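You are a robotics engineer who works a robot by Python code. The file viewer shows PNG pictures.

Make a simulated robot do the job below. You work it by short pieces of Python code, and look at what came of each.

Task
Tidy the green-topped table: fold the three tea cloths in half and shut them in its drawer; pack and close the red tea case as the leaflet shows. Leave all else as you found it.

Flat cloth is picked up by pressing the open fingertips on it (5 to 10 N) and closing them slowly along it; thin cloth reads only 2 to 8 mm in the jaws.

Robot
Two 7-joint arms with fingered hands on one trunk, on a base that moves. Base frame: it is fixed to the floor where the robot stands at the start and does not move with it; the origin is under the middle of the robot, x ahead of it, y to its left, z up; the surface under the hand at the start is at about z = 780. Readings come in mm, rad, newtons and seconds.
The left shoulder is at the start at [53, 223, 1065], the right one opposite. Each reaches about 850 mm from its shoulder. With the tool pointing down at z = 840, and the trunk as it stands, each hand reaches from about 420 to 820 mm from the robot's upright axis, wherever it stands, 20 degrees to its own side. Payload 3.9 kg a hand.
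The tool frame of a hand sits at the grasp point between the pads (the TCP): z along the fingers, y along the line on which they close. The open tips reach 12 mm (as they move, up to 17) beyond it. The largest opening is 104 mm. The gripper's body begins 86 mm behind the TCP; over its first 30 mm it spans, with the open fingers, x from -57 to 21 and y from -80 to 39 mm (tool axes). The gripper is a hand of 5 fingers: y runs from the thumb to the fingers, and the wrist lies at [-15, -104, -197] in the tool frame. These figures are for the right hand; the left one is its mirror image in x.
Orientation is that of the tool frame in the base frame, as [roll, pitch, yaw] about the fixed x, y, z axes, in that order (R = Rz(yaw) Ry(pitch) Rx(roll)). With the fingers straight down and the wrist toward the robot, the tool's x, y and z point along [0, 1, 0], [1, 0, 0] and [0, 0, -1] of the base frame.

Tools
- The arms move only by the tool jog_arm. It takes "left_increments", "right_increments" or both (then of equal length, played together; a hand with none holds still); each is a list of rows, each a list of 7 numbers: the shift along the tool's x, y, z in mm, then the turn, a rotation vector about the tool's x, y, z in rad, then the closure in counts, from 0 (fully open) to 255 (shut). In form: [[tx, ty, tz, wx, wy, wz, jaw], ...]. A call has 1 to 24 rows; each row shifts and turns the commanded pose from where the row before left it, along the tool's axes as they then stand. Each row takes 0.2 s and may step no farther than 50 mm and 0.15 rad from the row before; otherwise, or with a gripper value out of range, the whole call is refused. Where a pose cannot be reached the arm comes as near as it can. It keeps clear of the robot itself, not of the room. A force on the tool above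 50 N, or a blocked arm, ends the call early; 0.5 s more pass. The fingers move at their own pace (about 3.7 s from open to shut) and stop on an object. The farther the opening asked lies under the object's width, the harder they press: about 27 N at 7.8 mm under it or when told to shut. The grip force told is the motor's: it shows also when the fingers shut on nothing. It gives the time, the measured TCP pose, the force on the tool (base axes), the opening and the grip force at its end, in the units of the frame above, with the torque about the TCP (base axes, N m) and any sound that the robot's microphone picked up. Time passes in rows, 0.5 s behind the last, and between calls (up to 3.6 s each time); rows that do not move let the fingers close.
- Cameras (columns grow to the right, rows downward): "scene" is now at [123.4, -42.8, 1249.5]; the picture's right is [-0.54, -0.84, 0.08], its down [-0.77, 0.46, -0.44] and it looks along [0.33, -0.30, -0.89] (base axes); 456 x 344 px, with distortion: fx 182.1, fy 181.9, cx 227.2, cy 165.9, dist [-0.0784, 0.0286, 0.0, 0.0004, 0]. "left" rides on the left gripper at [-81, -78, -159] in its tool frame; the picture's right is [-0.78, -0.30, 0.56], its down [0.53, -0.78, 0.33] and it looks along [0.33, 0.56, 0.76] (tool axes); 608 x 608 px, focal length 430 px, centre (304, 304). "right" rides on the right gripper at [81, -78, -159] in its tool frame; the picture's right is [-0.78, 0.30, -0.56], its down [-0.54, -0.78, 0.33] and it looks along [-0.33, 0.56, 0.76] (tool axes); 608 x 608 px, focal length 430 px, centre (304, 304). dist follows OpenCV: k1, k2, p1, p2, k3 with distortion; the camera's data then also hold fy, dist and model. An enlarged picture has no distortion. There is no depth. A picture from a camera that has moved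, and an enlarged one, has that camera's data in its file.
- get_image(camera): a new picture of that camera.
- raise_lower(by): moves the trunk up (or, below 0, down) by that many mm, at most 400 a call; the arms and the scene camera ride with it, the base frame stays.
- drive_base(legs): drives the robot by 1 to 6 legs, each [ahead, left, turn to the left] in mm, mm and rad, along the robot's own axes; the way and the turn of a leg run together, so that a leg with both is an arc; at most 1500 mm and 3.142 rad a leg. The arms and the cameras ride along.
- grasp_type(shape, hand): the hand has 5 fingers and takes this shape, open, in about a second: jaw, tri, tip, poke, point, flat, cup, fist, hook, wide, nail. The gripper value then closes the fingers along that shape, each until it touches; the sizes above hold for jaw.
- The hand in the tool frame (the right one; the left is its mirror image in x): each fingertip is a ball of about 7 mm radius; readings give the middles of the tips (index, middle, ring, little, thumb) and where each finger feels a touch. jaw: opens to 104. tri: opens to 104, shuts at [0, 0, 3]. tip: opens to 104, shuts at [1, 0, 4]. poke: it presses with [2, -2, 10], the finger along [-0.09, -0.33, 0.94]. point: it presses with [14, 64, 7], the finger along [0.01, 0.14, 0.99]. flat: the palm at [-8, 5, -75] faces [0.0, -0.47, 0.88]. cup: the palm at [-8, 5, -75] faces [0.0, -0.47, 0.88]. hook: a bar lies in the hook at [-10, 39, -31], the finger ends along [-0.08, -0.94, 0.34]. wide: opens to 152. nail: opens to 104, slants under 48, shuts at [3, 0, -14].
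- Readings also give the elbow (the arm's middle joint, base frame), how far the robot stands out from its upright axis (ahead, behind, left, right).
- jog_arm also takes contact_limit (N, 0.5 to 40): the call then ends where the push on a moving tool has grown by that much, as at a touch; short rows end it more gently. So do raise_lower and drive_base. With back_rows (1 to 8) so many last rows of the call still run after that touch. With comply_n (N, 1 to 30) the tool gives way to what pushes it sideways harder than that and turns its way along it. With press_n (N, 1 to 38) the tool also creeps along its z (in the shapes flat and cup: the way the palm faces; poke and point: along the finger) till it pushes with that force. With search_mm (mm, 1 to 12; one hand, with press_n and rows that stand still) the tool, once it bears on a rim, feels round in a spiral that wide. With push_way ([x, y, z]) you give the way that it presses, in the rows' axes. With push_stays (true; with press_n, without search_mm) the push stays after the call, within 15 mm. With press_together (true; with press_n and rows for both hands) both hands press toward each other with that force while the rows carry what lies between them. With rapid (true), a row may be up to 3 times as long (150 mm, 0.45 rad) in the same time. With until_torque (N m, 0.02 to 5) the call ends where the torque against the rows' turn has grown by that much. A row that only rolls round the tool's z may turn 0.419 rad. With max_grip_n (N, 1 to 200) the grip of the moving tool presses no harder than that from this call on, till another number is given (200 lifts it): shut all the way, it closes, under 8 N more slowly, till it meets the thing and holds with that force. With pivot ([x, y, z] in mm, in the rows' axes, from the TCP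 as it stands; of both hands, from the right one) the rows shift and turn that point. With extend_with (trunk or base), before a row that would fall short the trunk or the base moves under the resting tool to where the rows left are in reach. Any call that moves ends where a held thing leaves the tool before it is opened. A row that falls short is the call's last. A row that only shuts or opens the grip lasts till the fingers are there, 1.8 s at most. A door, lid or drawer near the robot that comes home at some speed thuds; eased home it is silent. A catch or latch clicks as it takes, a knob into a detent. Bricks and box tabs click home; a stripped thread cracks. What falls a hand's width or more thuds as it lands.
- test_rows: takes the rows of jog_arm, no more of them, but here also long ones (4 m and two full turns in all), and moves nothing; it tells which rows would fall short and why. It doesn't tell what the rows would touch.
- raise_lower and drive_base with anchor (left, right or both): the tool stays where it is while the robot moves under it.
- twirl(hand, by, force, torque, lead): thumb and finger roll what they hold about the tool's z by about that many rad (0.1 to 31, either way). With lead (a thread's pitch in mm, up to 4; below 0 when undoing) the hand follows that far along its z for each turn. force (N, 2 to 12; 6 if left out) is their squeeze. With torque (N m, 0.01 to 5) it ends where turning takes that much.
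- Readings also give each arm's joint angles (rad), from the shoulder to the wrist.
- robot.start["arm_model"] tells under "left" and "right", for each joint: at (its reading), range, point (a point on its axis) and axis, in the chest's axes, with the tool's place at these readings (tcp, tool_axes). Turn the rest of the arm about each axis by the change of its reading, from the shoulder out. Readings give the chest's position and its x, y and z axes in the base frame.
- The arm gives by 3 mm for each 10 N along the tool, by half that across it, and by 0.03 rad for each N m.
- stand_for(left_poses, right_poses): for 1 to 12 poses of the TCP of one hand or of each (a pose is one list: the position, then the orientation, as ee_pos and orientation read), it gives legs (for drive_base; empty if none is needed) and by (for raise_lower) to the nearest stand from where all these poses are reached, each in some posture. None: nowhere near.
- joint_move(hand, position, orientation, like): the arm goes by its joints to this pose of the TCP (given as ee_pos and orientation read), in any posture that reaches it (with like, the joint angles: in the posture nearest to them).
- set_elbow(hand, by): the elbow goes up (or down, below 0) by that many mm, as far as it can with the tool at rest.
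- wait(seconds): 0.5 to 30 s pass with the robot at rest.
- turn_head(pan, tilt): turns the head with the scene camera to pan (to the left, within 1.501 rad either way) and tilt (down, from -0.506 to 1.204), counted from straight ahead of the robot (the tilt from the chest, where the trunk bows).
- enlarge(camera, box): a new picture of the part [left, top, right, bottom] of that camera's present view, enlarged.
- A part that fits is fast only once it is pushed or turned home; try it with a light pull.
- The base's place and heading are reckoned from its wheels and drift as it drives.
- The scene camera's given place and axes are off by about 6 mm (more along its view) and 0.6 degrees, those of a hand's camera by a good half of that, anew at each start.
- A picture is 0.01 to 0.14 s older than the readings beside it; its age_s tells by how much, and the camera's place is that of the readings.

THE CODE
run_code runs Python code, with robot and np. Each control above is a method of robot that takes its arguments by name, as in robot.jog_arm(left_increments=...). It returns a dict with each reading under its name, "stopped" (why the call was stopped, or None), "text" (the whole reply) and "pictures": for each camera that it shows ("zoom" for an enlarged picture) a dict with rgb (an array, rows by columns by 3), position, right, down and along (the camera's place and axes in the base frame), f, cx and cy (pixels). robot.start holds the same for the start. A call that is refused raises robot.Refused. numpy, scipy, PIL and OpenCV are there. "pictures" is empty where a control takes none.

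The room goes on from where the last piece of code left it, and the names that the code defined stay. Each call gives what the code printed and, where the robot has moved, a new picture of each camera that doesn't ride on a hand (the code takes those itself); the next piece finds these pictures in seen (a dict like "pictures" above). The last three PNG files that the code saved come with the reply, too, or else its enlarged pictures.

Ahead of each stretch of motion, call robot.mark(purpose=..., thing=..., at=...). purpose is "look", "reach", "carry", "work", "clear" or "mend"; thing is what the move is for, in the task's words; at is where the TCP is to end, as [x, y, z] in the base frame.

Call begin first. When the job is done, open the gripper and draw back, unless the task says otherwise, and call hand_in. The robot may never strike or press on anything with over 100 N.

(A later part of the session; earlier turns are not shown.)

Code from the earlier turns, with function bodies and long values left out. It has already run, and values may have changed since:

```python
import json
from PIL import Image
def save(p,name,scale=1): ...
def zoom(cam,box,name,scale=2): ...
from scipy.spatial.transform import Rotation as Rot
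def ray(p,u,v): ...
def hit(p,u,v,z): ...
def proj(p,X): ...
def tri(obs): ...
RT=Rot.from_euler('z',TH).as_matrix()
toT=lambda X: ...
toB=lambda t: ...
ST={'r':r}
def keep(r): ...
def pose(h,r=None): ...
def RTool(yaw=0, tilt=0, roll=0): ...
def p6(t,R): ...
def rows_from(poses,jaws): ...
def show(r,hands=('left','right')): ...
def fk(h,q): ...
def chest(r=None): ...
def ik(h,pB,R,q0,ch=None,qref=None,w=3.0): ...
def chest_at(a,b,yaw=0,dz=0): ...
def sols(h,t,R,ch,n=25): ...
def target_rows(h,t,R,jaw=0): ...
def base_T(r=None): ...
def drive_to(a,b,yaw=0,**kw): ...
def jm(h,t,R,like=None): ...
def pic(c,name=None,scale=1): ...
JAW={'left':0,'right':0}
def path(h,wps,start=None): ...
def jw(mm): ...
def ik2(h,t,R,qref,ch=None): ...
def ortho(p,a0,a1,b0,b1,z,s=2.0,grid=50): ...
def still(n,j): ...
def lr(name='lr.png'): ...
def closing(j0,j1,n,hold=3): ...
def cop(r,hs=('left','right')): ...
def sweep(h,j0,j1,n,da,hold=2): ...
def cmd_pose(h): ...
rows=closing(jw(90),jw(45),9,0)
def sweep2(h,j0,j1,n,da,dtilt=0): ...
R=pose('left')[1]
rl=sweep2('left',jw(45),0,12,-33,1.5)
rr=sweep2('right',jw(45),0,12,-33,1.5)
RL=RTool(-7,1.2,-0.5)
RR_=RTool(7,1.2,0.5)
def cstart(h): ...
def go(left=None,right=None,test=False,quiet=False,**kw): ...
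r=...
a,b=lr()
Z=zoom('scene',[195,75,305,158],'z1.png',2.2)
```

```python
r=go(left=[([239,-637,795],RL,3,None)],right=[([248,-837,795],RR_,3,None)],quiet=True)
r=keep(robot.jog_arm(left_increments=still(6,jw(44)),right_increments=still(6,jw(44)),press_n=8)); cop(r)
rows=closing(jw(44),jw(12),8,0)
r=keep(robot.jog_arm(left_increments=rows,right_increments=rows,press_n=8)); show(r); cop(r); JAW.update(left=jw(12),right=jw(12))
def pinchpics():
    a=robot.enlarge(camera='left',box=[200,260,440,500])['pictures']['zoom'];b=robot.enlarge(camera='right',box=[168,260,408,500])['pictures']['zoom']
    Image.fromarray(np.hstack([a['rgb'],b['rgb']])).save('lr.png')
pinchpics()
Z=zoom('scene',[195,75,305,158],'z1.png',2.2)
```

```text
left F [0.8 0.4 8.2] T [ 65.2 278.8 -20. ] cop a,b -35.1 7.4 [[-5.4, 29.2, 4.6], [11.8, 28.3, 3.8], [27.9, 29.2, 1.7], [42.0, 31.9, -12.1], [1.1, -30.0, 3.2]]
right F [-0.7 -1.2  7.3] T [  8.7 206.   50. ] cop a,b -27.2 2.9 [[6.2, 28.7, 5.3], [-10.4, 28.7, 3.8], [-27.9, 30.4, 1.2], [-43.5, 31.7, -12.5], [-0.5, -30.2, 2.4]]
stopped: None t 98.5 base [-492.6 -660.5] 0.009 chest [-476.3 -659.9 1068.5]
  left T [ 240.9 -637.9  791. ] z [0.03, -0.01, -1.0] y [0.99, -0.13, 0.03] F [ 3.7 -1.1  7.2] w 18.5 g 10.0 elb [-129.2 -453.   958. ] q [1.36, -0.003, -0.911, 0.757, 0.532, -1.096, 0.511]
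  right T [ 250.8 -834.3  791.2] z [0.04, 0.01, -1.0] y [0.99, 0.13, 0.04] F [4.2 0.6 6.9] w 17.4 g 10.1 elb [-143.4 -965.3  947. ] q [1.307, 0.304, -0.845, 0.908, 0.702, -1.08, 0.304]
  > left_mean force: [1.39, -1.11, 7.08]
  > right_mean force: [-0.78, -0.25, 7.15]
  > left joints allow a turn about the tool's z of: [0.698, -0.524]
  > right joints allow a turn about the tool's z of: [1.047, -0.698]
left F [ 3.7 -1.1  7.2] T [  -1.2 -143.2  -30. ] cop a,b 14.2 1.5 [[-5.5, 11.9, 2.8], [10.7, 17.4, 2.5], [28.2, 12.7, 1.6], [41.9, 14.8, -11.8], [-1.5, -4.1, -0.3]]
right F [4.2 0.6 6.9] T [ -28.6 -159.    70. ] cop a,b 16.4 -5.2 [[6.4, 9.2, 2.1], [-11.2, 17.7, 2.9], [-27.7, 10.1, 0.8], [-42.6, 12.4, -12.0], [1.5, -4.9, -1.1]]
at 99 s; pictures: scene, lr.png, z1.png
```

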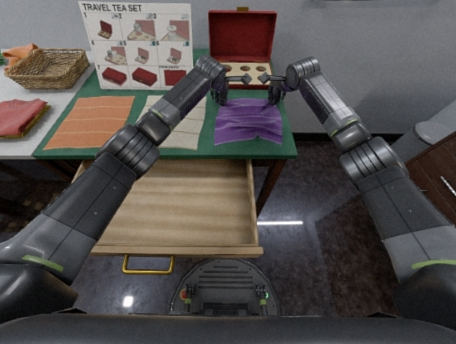

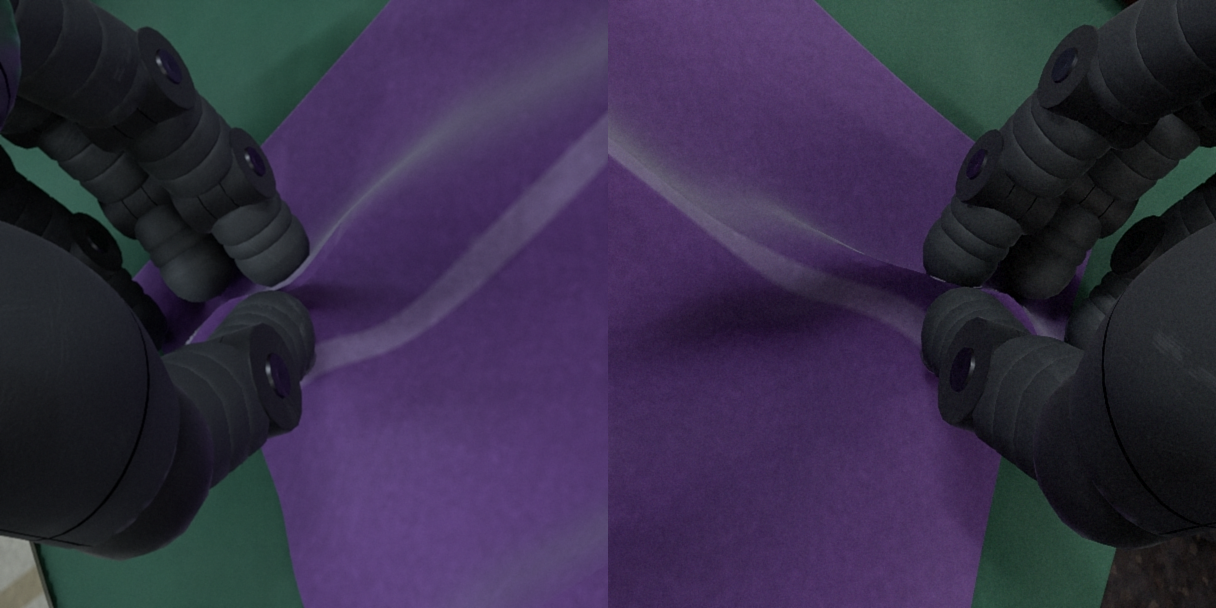

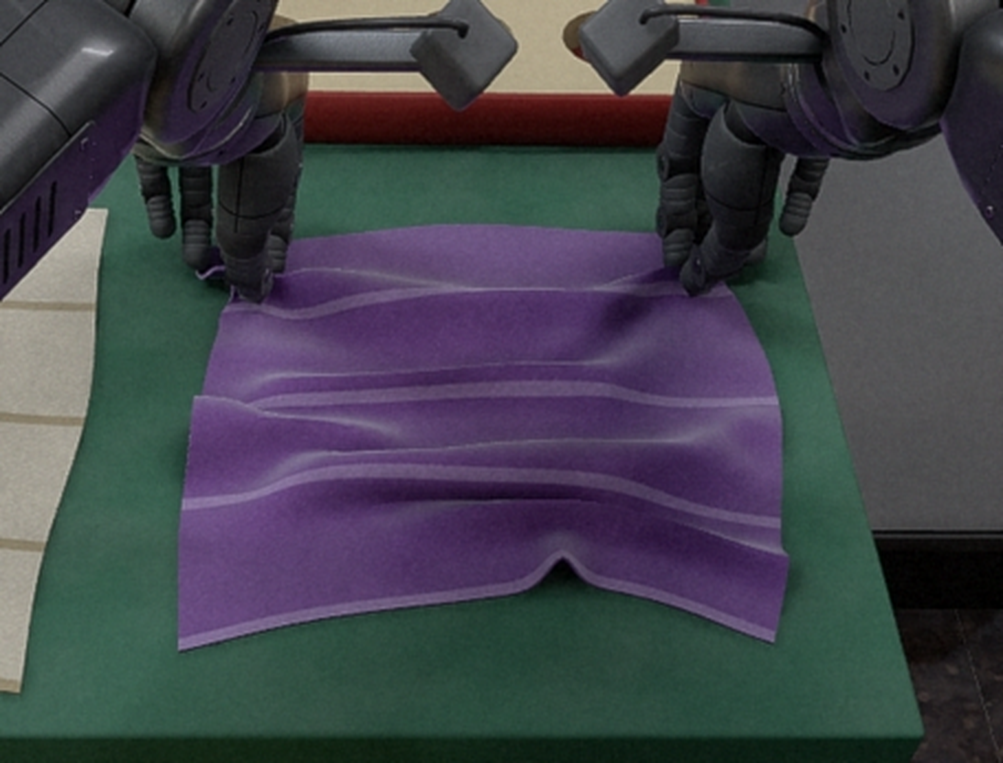

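```python
rows=still(3,255)
r=keep(robot.jog_arm(left_increments=rows,right_increments=rows,press_n=5)); show(r); cop(r); JAW.update(left=255,right=255)
r=go(left=[([236,-637,825],RL,7,None)],right=[([244,-837,825],RR_,7,None)]);cop(r)
pinchpics()
Z=zoom('scene',[195,70,305,153],'z1.png',2.2)
```

```text
stopped: None t 99.7 base [-492.7 -660.5] 0.009 chest [-476.3 -659.9 1068.4]
  left T [ 240.5 -637.1  791.8] z [0.03, -0.01, -1.0] y [0.99, -0.13, 0.03] F [ 4.1 -0.6  7.1] w 10.4 g 10.2 elb [-129.4 -452.   958. ] q [1.36, -0.002, -0.909, 0.764, 0.532, -1.101, 0.515]
  right T [ 250.2 -834.4  790.9] z [0.03, 0.01, -1.0] y [0.99, 0.12, 0.03] F [2.8 0.1 4.7] w 14.8 g 10.2 elb [-143.4 -965.3  947. ] q [1.307, 0.304, -0.845, 0.908, 0.702, -1.084, 0.305]
  > left_mean force: [3.38, -1.38, 7.1]
  > right_mean force: [3.56, -0.26, 5.81]
  > left joints allow a turn about the tool's z of: [0.698, -0.698]
  > right joints allow a turn about the tool's z of: [1.047, -0.698]
left F [ 4.1 -0.6  7.1] T [ -17.  -115.8  -10. ] cop a,b 10.0 -1.5 [[-6.0, 12.3, 4.3], [10.9, 13.3, 3.4], [28.1, 8.9, 1.5], [41.8, 11.2, -12.2], [-1.2, -3.1, 0.0]]
right F [2.8 0.1 4.7] T [  14.4 -119.6   50. ] cop a,b 18.8 2.9 [[5.7, 9.3, 3.3], [-10.8, 15.9, 3.3], [-27.7, 10.1, 0.8], [-42.4, 12.0, -11.6], [0.6, -4.5, 0.3]]
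stopped: None t 102.0 base [-492.7 -660.5] 0.009 chest [-475.6 -660.1 1068.4]
  left T [ 236.9 -637.9  824.7] z [0.01, -0.01, -1.0] y [0.99, -0.12, 0.01] F [ 0.1 -0.2  0. ] w 8.8 g 10.2 elb [-124.5 -451.   972. ] q [1.403, 0.002, -0.887, 0.799, 0.552, -1.192, 0.506]
  right T [ 246.1 -837.1  825.1] z [0.01, 0.01, -1.0] y [0.99, 0.12, 0.01] F [-0.2 -0.2  0.1] w 4.4 g 10.4 elb [-139.5 -969.6  962. ] q [1.353, 0.316, -0.827, 0.946, 0.719, -1.182, 0.312]
  > left joints allow a turn about the tool's z of: [0.698, -0.698]
  > right joints allow a turn about the tool's z of: [1.047, -0.698]
code34:9: RuntimeWarning: divide by zero encountered in scalar divide
  print(h,'F',F,'T',T,'cop a,b',round((-11*F[0]-T[1])/F[2],1),round((T[0]-11*F[1])/F[2],1),r[h+'_fingertips'])
left F [ 0.1 -0.2  0. ] T [  5.8  21.6 -10. ] cop a,b -inf inf [[-6.0, 10.8, 3.5], [11.2, 10.9, 2.9], [28.6, 7.9, 1.3], [42.7, 9.7, -11.8], [-0.8, -1.6, 0.1]]
right F [-0.2 -0.2  0.1] T [19.6  4.  10. ] cop a,b -23.1 221.9 [[7.3, 7.7, 4.5], [-11.2, 8.3, 2.8], [-27.4, 4.0, -0.2], [-43.4, 6.2, -11.7], [0.3, -4.1, 0.8]]
at 102 s; pictures: scene, lr.png, z1.png
```

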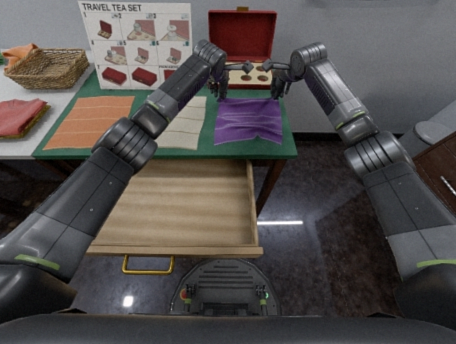

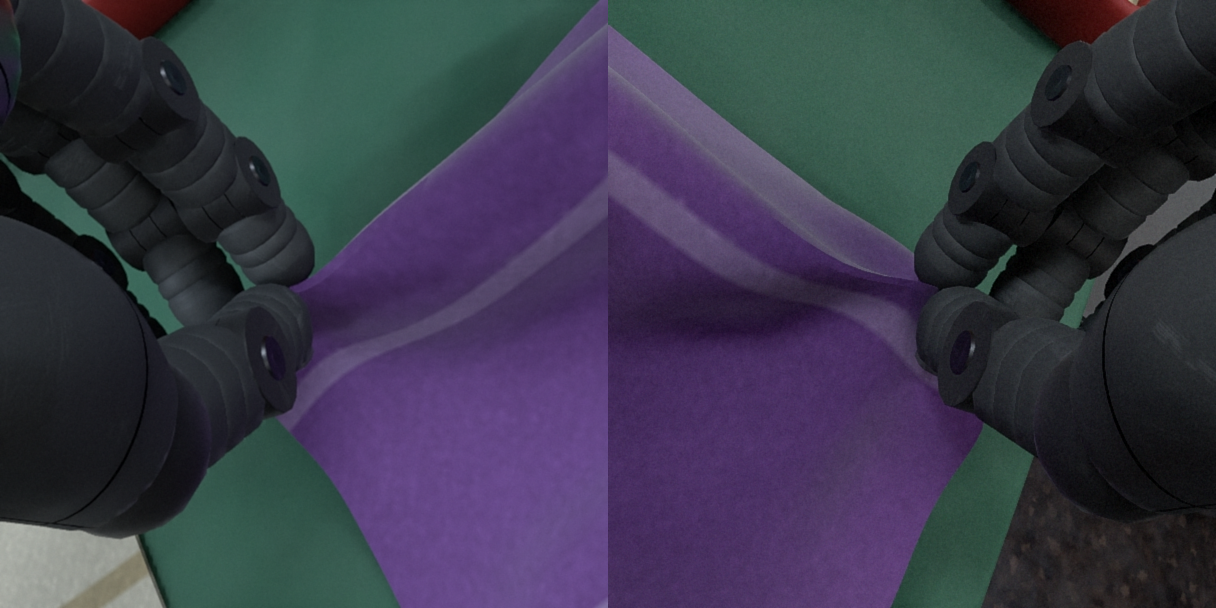

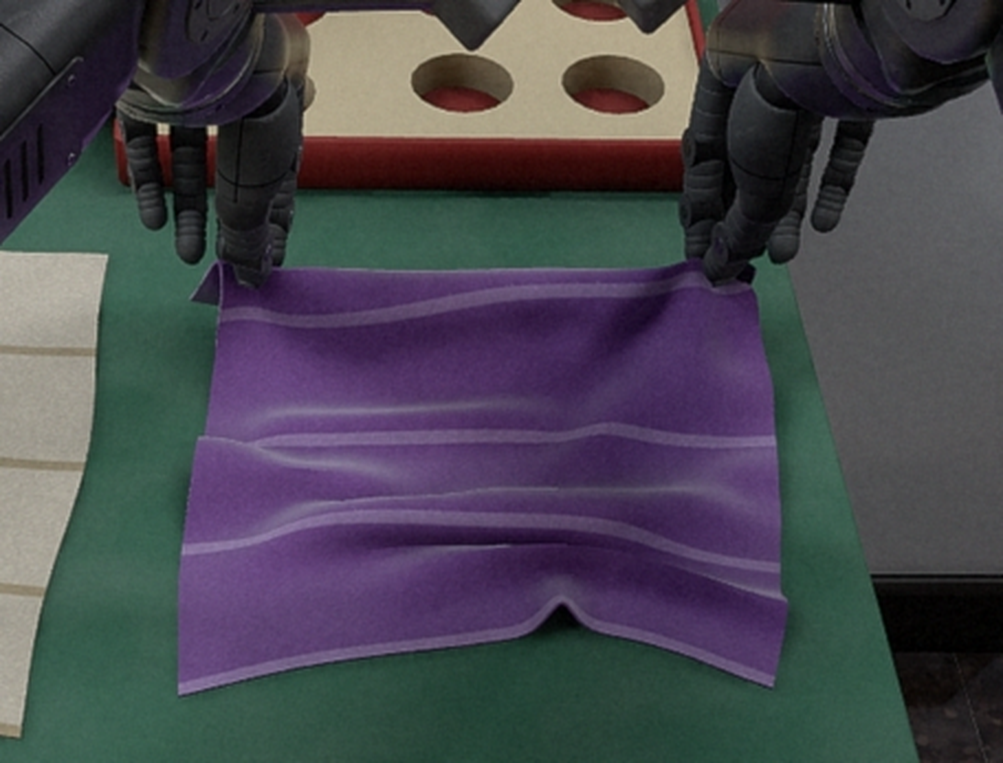

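```python
robot.mark(purpose='mend',thing='purple tea cloth',at=toB([30,-839,1040]).tolist())
r=go(left=[([200,-636,910],RL,7,None),([120,-635,1020],RL,8,None),([30,-635,1040],RL,8,None)],right=[([205,-838,910],RR_,7,None),([120,-839,1020],RR_,8,None),([30,-839,1040],RR_,8,None)])
Z=zoom('scene',[175,40,335,170],'z1.png',2.2)
a,b=lr()
```

```text
stopped: None t 107.0 base [-492.7 -660.5] 0.009 chest [-476.9 -660.2 1068.5]
  left T [  30.7 -635.7 1040.1] z [0.01, -0.01, -1.0] y [0.99, -0.11, 0.01] F [ 0.1 -1.2  0.1] w 6.8 g 9.8 elb [-126.  -344.1 1093. ] q [1.789, 0.337, -1.087, 1.738, 1.072, -1.813, 1.098]
  right T [  30.9 -839.8 1040.2] z [0.01, 0.01, -1.0] y [0.99, 0.12, 0.01] F [-0.2  0.7  0.4] w 4.4 g 9.9 elb [ -178.7 -1081.8  1049. ] q [1.616, 0.7, -0.829, 1.885, 1.122, -1.831, 0.808]
  > left joints allow a turn about the tool's z of: [2.443, -1.92]
  > right joints allow a turn about the tool's z of: [2.443, -2.269]
at 108 s; pictures: scene, z1.png, lr.png
```

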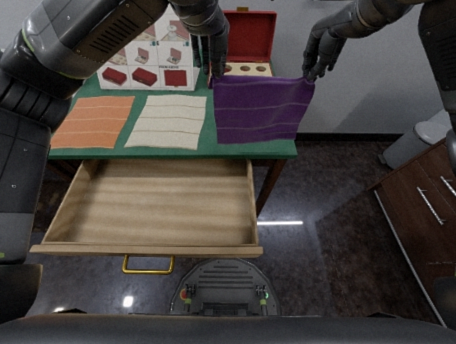

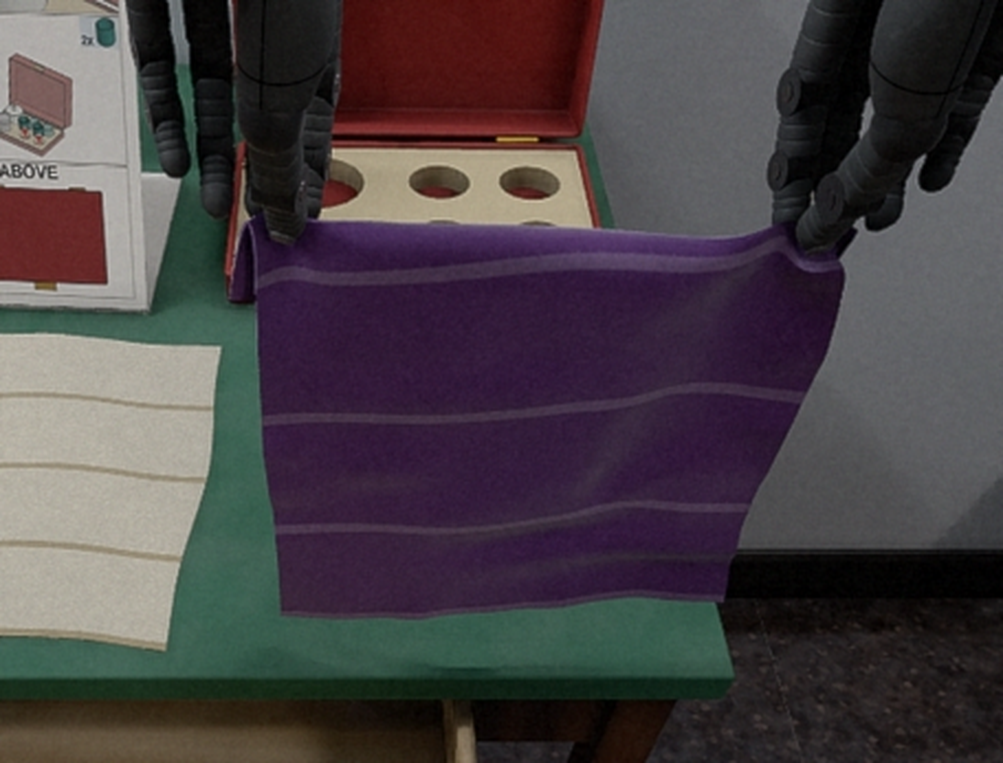

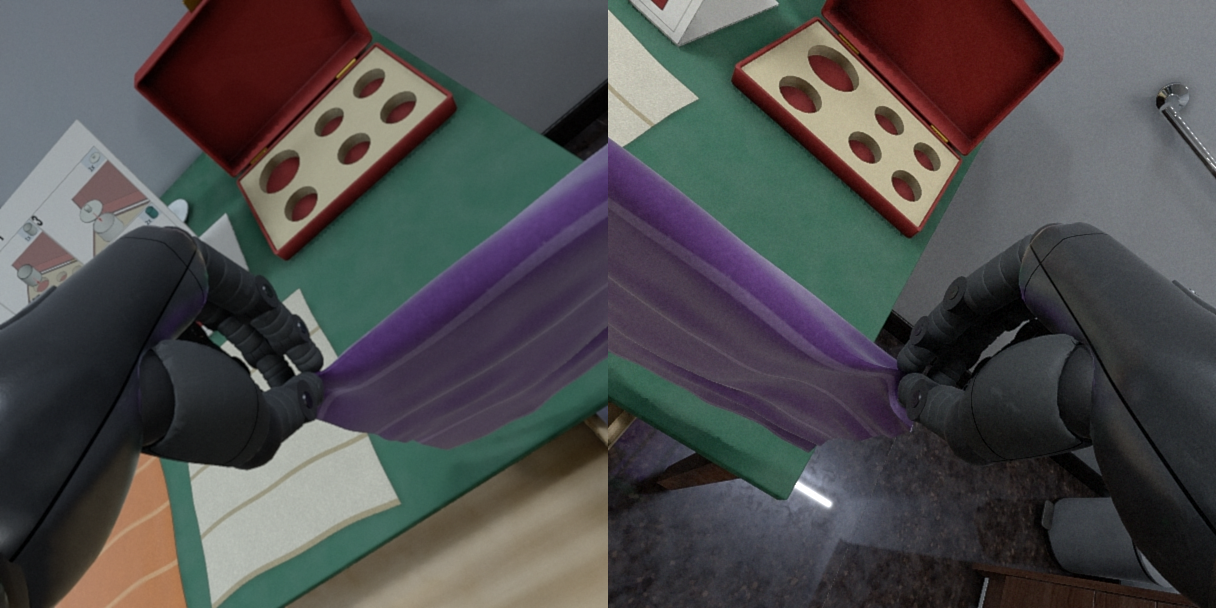

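```python
robot.mark(purpose='mend',thing='purple tea cloth',at=toB([250,-839,798]).tolist())
wl=[([22,-635,1016],RL,3,None),([80,-635,968],RL,4,None),([175,-635,890],RL,6,None),([250,-635,832],RL,6,None),([262,-635,798],RL,5,None)]
wr=[([22,-839,1005],RR_,3,None),([80,-839,957],RR_,4,None),([170,-839,882],RR_,6,None),([240,-839,832],RR_,6,None),([250,-839,798],RR_,5,None)]
r=go(left=wl,right=wr)
Z=zoom('scene',[195,75,305,158],'z0.png',2.2)
r=go(left=[(None,None,1,jw(40)),([258,-635,820],RL,3,None),([172,-637,830],RL,7,None)],right=[(None,None,1,jw(40)),([246,-839,820],RR_,3,None),([172,-838,830],RR_,7,None)])
a=pic('left');b=pic('right')
Z=zoom('scene',[195,75,305,158],'z1.png',2.2)
Image.fromarray(np.hstack([ortho(a,-20,340,-900,-580,782,1.8),ortho(b,-20,340,-900,-580,782,1.8),ortho(Z,-20,340,-900,-580,782,1.8)])).save('o.png')
```

```text
stopped: None t 114.7 base [-492.7 -660.5] 0.009 chest [-475.8 -660.2 1069.1]
  left T [ 264.4 -636.4  798.8] z [0.03, -0.01, -1.0] y [0.99, -0.13, 0.03] F [ 0.  -0.5  0.4] w 7.0 g 10.3 elb [-117.9 -473.1 1015. ] q [1.559, -0.052, -1.363, 0.476, 1.007, -0.906, 0.506]
  right T [ 250.7 -838.3  798.3] z [0.02, 0.01, -1.0] y [0.99, 0.12, 0.02] F [-0.1  0.2  0.6] w 4.2 g 9.4 elb [-139.6 -978.8  971. ] q [1.388, 0.351, -1.03, 0.897, 0.853, -1.044, 0.358]
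  > left joints allow a turn about the tool's z of: [0.349, -0.349]
  > right joints allow a turn about the tool's z of: [1.047, -0.698]
stopped: None t 118.4 base [-492.7 -660.5] 0.009 chest [-476.4 -660.1 1069.2]
  left T [ 171.8 -635.9  829.3] z [0.02, -0.01, -1.0] y [0.99, -0.12, 0.02] F [-0.2 -0.   0.2] w 36.4 g 0.1 elb [-123.4 -367.  1014. ] q [1.553, 0.272, -1.417, 1.262, 0.864, -1.189, 0.941]
  right T [ 171.7 -838.4  829.3] z [0.02, 0.01, -1.0] y [0.99, 0.12, 0.02] F [-0.5 -0.2 -0.4] w 39.5 g 0.1 elb [ -174.7 -1046.3   962. ] q [1.319, 0.578, -1.033, 1.421, 0.819, -1.239, 0.607]
  > left joints allow a turn about the tool's z of: [1.396, -1.222]
  > right joints allow a turn about the tool's z of: [1.745, -1.396]
at 118 s; pictures: scene, z0.png, z1.png, o.png
```

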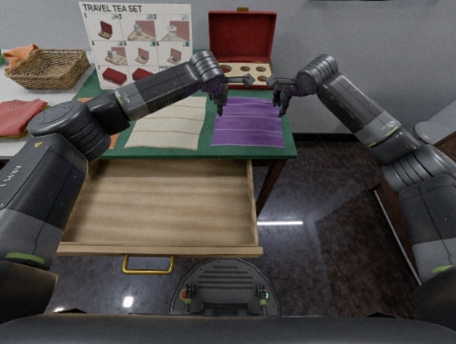

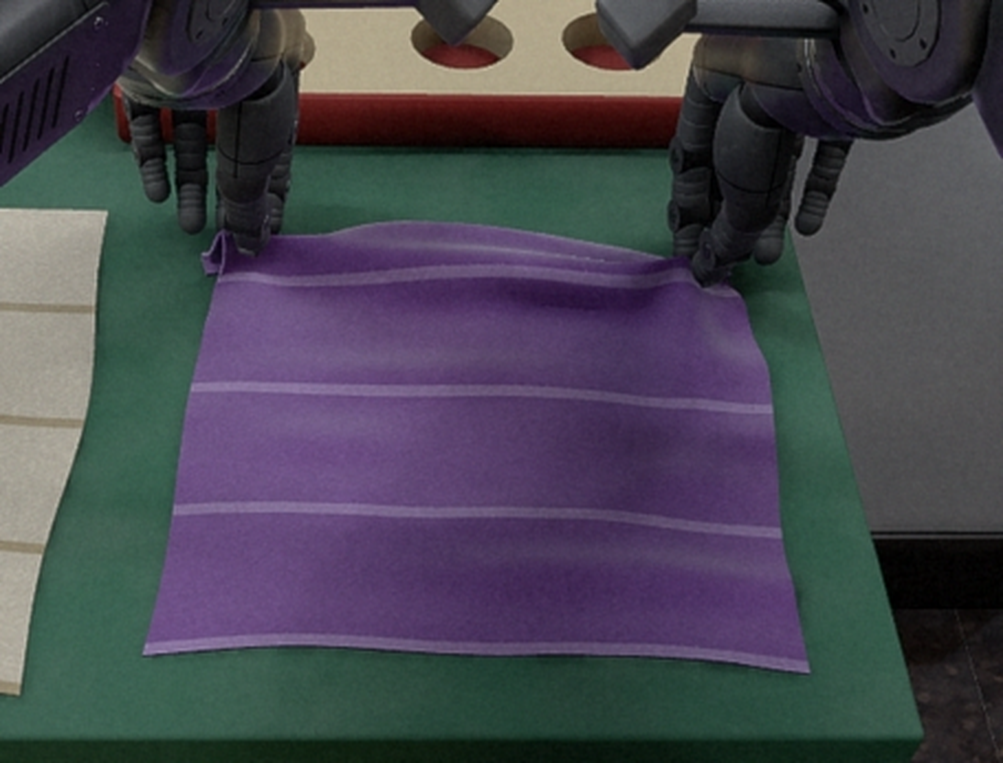

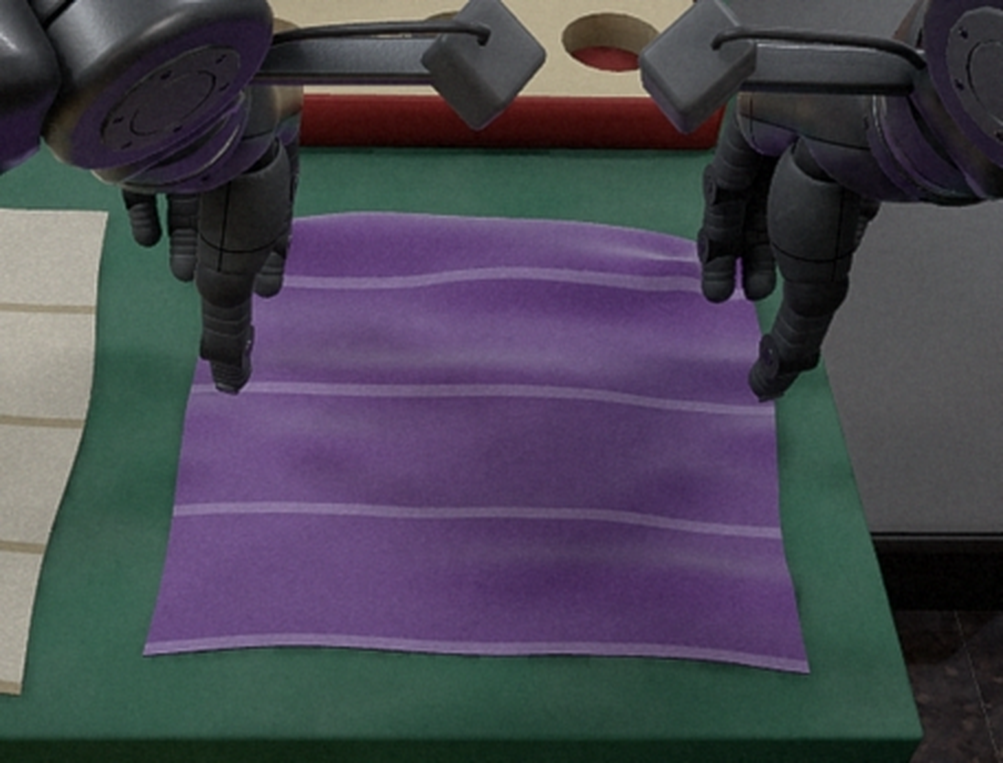

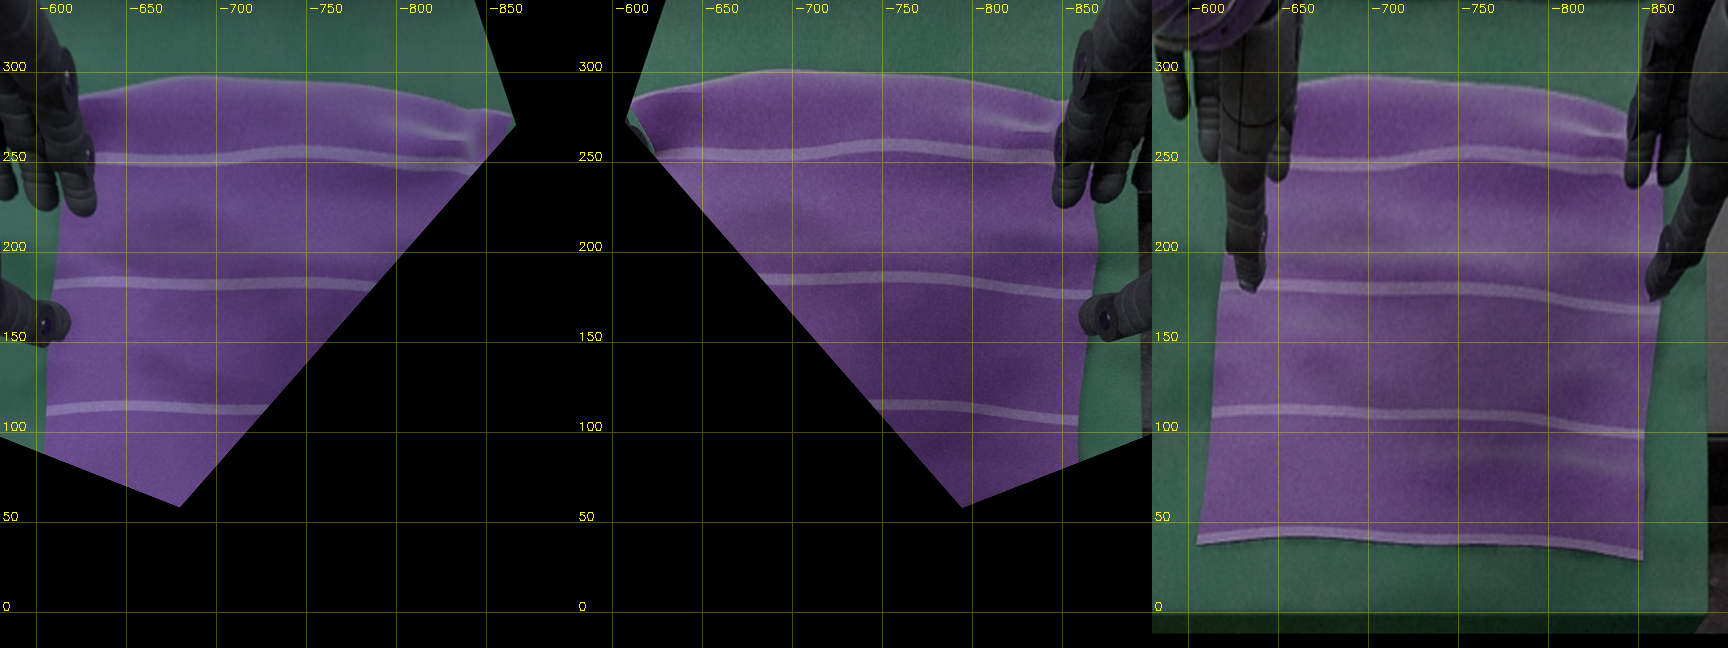

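```python
def pinch(tl,tr,op=44,n=5):
    go(left=[([tl[0],tl[1],tl[2]+13],RL,n,jw(op))],right=[([tr[0],tr[1],tr[2]+13],RR_,n,jw(op))],quiet=True)
    r=keep(robot.jog_arm(left_increments=still(6,jw(op)),right_increments=still(6,jw(op)),press_n=8,max_grip_n=10)); cop(r)
    rows=closing(jw(op),jw(12),8,0)+still(2,255)
    r=keep(robot.jog_arm(left_increments=rows,right_increments=rows,press_n=7.5)); show(r); cop(r); JAW.update(left=255,right=255)
robot.mark(purpose='work',thing='purple tea cloth',at=toB([178,-836,792]).tolist())
pinch([184,-636,782],[178,-836,782])
pinchpics()
Z=zoom('scene',[195,75,305,158],'z1.png',2.2)
```

```text
left F [0.5 0.3 8. ] T [ 83.1 241.7 -20. ] cop a,b -31.0 9.9 [[-5.8, 29.4, 4.3], [11.1, 29.7, 4.0], [26.8, 29.3, 0.9], [43.4, 32.0, -14.0], [1.0, -29.2, 2.5]]
right F [-0.6 -0.5  9.6] T [-31.  299.9  20. ] cop a,b -30.5 -2.6 [[6.3, 29.8, 4.0], [-11.0, 29.5, 4.8], [-28.0, 30.1, 0.5], [-43.3, 30.9, -11.2], [-0.8, -31.4, 3.7]]
stopped: None t 125.5 base [-492.6 -660.5] 0.009 chest [-477.  -660.  1069.3]
  left T [ 186.4 -636.4  791.3] z [0.03, -0.01, -1.0] y [0.99, -0.12, 0.03] F [ 4.6 -1.6  7.8] w 17.4 g 9.8 elb [-124.9 -379.6  994. ] q [1.492, 0.234, -1.426, 1.161, 0.812, -1.101, 0.923]
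  right T [ 179.8 -834.8  790.8] z [0.03, 0.01, -1.0] y [0.99, 0.12, 0.03] F [3.7 0.5 7.4] w 16.9 g 9.9 elb [ -175.6 -1037.2   945. ] q [1.262, 0.546, -1.047, 1.361, 0.763, -1.155, 0.6]
  > left_mean force: [1.43, -1.13, 7.0]
  > right_mean force: [1.52, -0.15, 6.52]
  > left joints allow a turn about the tool's z of: [1.222, -1.047]
  > right joints allow a turn about the tool's z of: [1.745, -1.396]
left F [ 4.6 -1.6  7.8] T [  48.  -184.1  -40. ] cop a,b 17.1 8.4 [[-5.3, 11.8, 1.8], [10.3, 19.4, 2.9], [28.2, 12.7, 0.3], [42.3, 13.9, -13.3], [-1.1, -1.4, -0.7]]
right F [3.7 0.5 7.4] T [ -26.6 -168.8   80. ] cop a,b 17.3 -4.3 [[6.4, 10.0, 2.5], [-10.6, 17.1, 3.3], [-27.2, 12.2, 0.9], [-42.7, 12.9, -12.4], [1.2, -5.1, -1.3]]
at 125 s; pictures: scene, lr.png, z1.png
```

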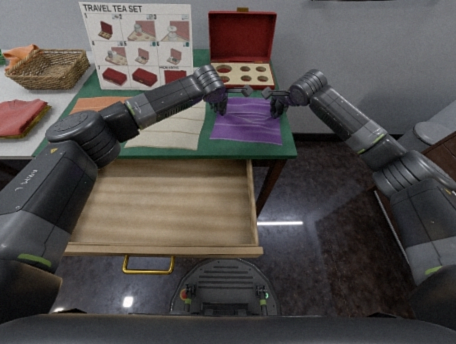

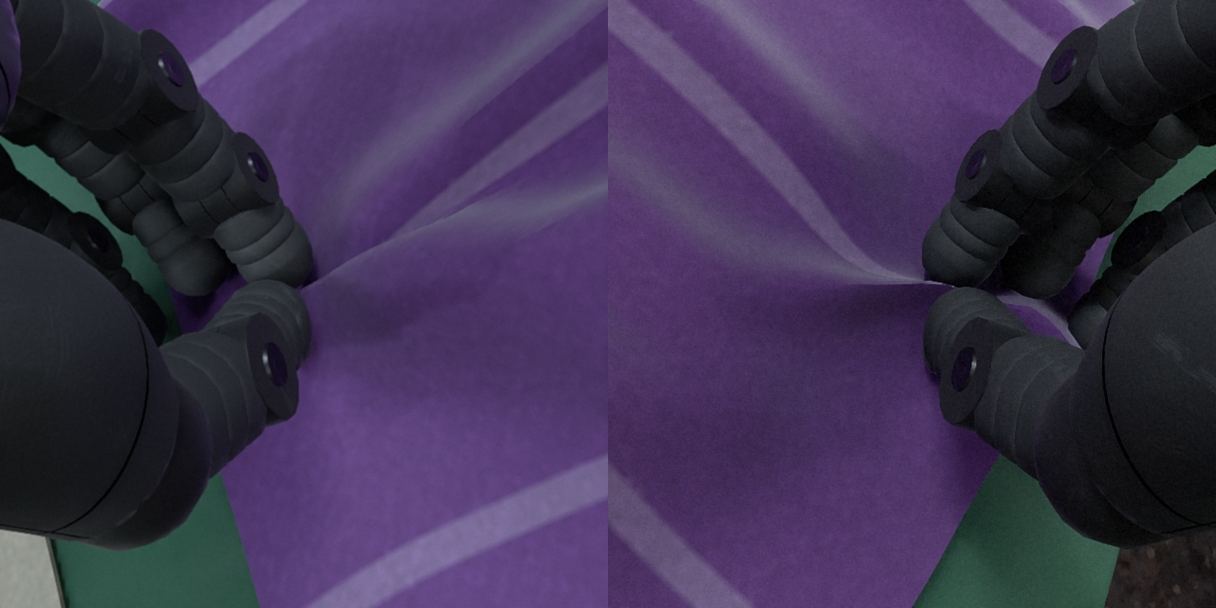

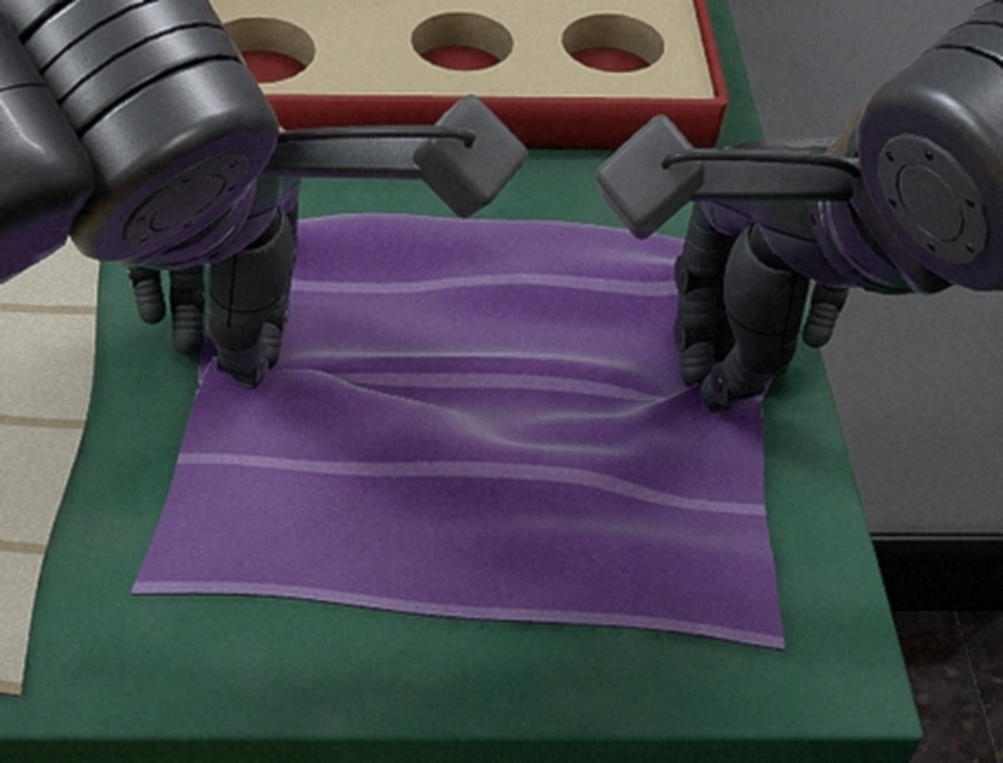

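```python
robot.mark(purpose='work',thing='purple tea cloth',at=toB([150,-836,955]).tolist())
r=go(left=[([184,-636,815],RL,5,None),([175,-635,900],RL,7,None),([150,-635,955],RL,6,None)],right=[([178,-836,815],RR_,5,None),([172,-837,900],RR_,7,None),([150,-837,955],RR_,6,None)]);
a,b=lr()
Z=zoom('scene',[195,50,315,150],'z1.png',2.2)
```

```text
stopped: stopped in row 5 (left hand): the held thing left the tool; the commanded pose is now the measured one t 126.8 base [-492.8 -660.6] 0.009 chest [-476.3 -660.  1069.2]
  left T [ 184.  -635.9  812.2] z [0.0, -0.01, -1.0] y [0.99, -0.13, 0.01] F [-0.2  0.1  0. ] w 6.5 g 0.0 elb [-122.9 -379.2 1004. ] q [1.525, 0.236, -1.4, 1.166, 0.864, -1.152, 0.881]
  right T [ 177.6 -835.7  811.4] z [0.01, 0.01, -1.0] y [0.99, 0.12, 0.01] F [-0.3 -0.3 -0.1] w 13.0 g 10.0 elb [ -171.7 -1036.4   955. ] q [1.3, 0.543, -1.031, 1.365, 0.799, -1.223, 0.592]
  > left joints allow a turn about the tool's z of: [1.222, -1.222]
  > right joints allow a turn about the tool's z of: [1.745, -1.396]
  > stopped in row 5 (left hand): the held thing left the tool; the commanded pose is now the measured one
at 127 s; pictures: scene, lr.png, z1.png
```

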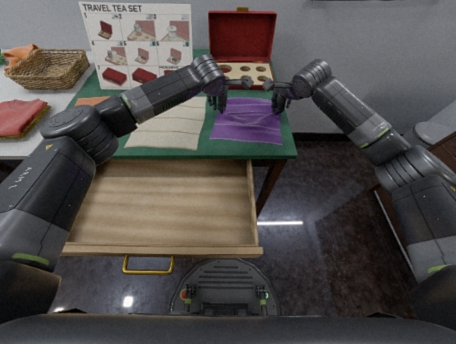

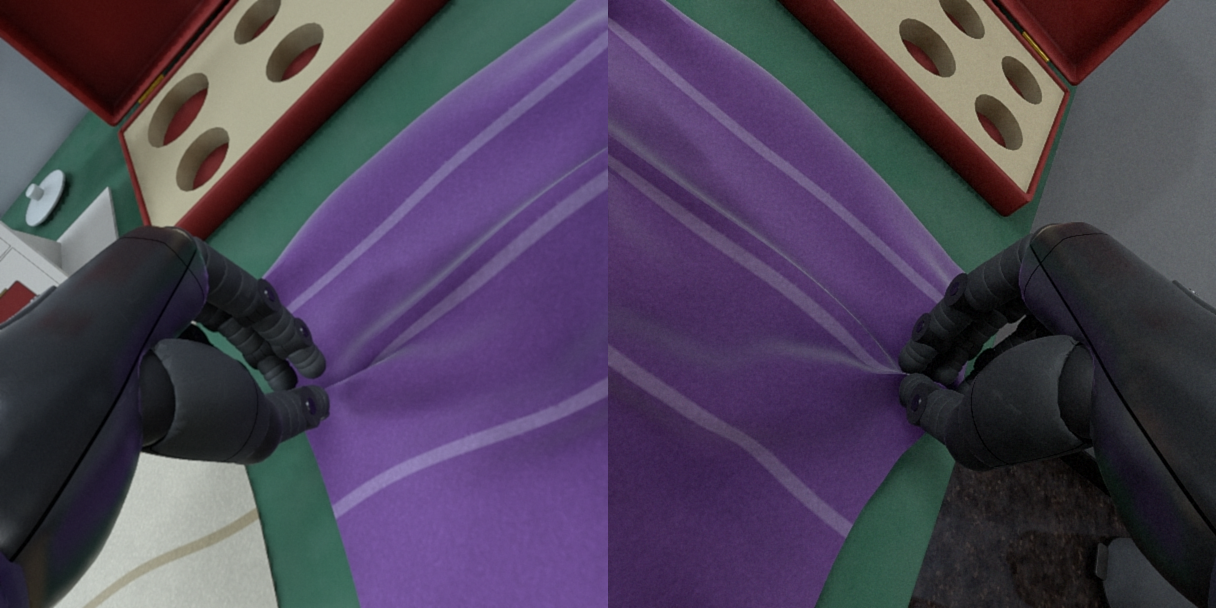

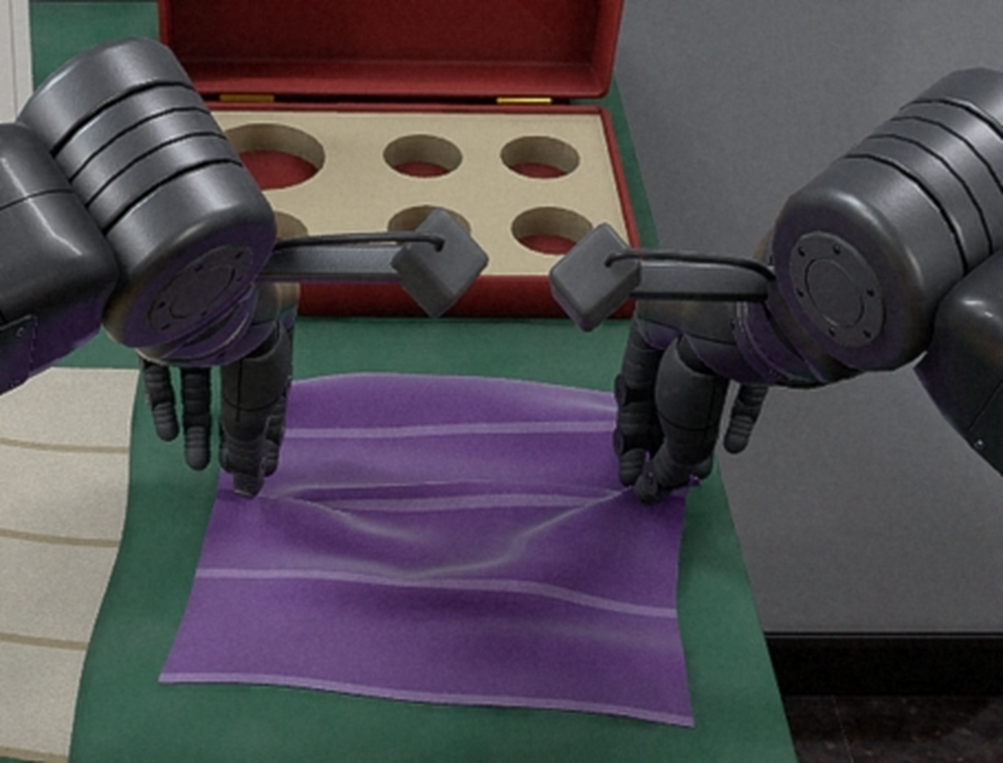

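```python
pinchpics()
Image.fromarray(np.hstack([ortho(a,60,300,-800,-580,782,2.5,grid=20),ortho(Z,60,300,-800,-580,782,2.5,grid=20)])).save('o.png')
cop(ST['r'])
```

```text
left F [-0.2  0.1  0. ] T [-9.8 -2.   0. ] cop a,b inf -inf [[-5.6, 9.8, 3.8], [10.5, 10.8, 3.2], [27.7, 4.8, 1.5], [42.9, 8.9, -12.4], [0.6, -9.1, 3.2]]
right F [-0.3 -0.3 -0.1] T [ 29.7 -45.   10. ] cop a,b -477.4 -324.7 [[5.9, 10.3, 2.8], [-10.5, 13.6, 2.8], [-26.7, 10.3, 2.0], [-42.7, 11.8, -11.4], [1.1, -4.0, -0.7]]
at 127 s; pictures: lr.png, o.png
```

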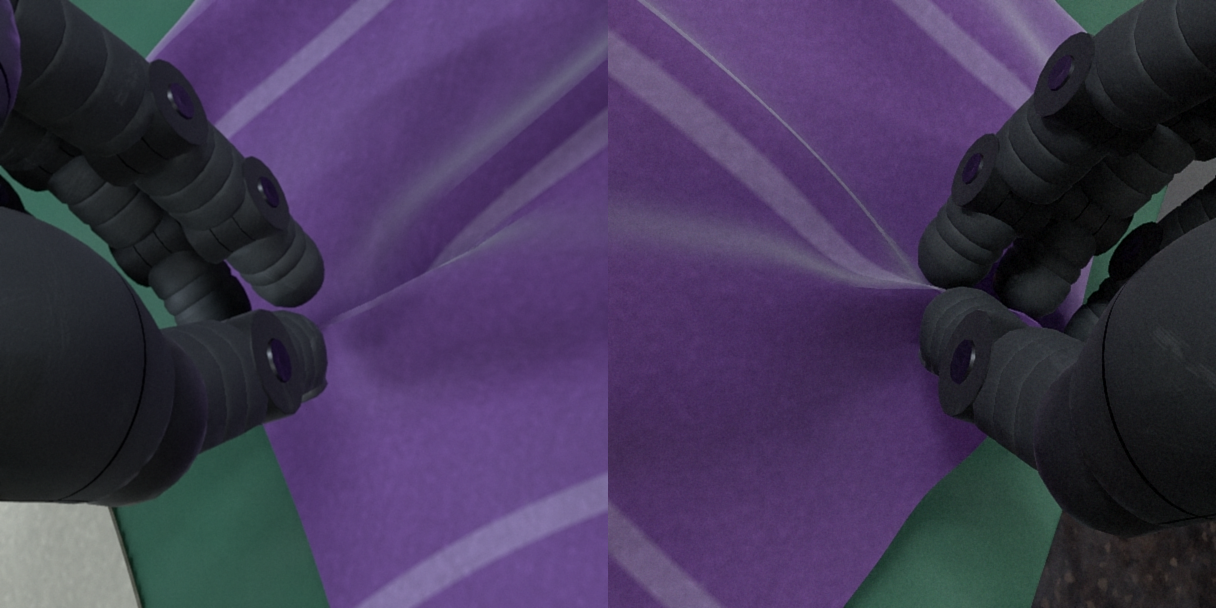

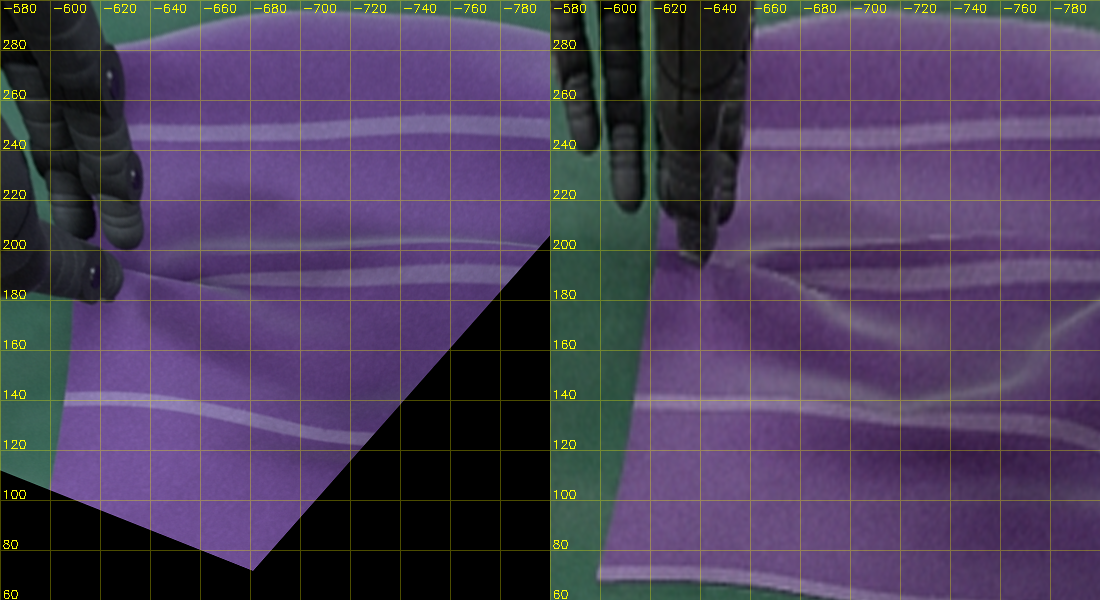

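```python
robot.mark(purpose='mend',thing='purple tea cloth',at=toB([186,-636,792]).tolist())
RL=RTool(-7,0.5,-0.5)
go(left=[([192,-635,810],RL,8,jw(52)),([192,-635,795],RL,3,None)],quiet=True)
r=keep(robot.jog_arm(left_increments=still(6,jw(52)),press_n=8)); cop(r,['left'])
r=keep(robot.jog_arm(left_increments=sweep('left',jw(52),jw(24),8,-10,1),press_n=8)); show(r,['left']); cop(r,['left']); JAW['left']=jw(24)
pinchpics()
a=pic('left');Z=zoom('scene',[195,75,305,158],'z1.png',2.2)
Image.fromarray(np.hstack([ortho(a,60,300,-800,-580,782,2.5,grid=20),ortho(Z,60,300,-800,-580,782,2.5,grid=20)])).save('o.png')
```

```text
left F [-0.2  1.5  9.7] T [120.5 208.5  50. ] cop a,b -21.3 10.7 [[-6.2, 32.1, 4.2], [11.2, 32.7, 3.7], [27.9, 33.8, 1.2], [42.8, 36.0, -12.0], [0.7, -34.0, 3.5]]
stopped: None t 133.8 base [-492.7 -660.5] 0.009 chest [-477.1 -659.9 1069.3]
  left T [ 186.5 -635.5  792.1] z [0.02, -0.01, -1.0] y [0.99, -0.12, 0.02] F [ 3.8 -0.   9.2] w 21.6 g 1.5 elb [-124.9 -379.6  991. ] q [1.484, 0.232, -1.401, 1.152, 0.817, -1.11, 0.894]
  > left joints allow a turn about the tool's z of: [1.222, -1.047]
left F [ 3.8 -0.   9.2] T [ -59.7 -206.2   40. ] cop a,b 17.9 -6.4 [[-6.0, 20.7, 4.1], [11.2, 16.2, 4.1], [28.9, 14.1, 0.6], [42.1, 15.3, -11.7], [0.0, -14.6, 1.7]]
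at 134 s; pictures: scene, lr.png, z1.png, o.png
```

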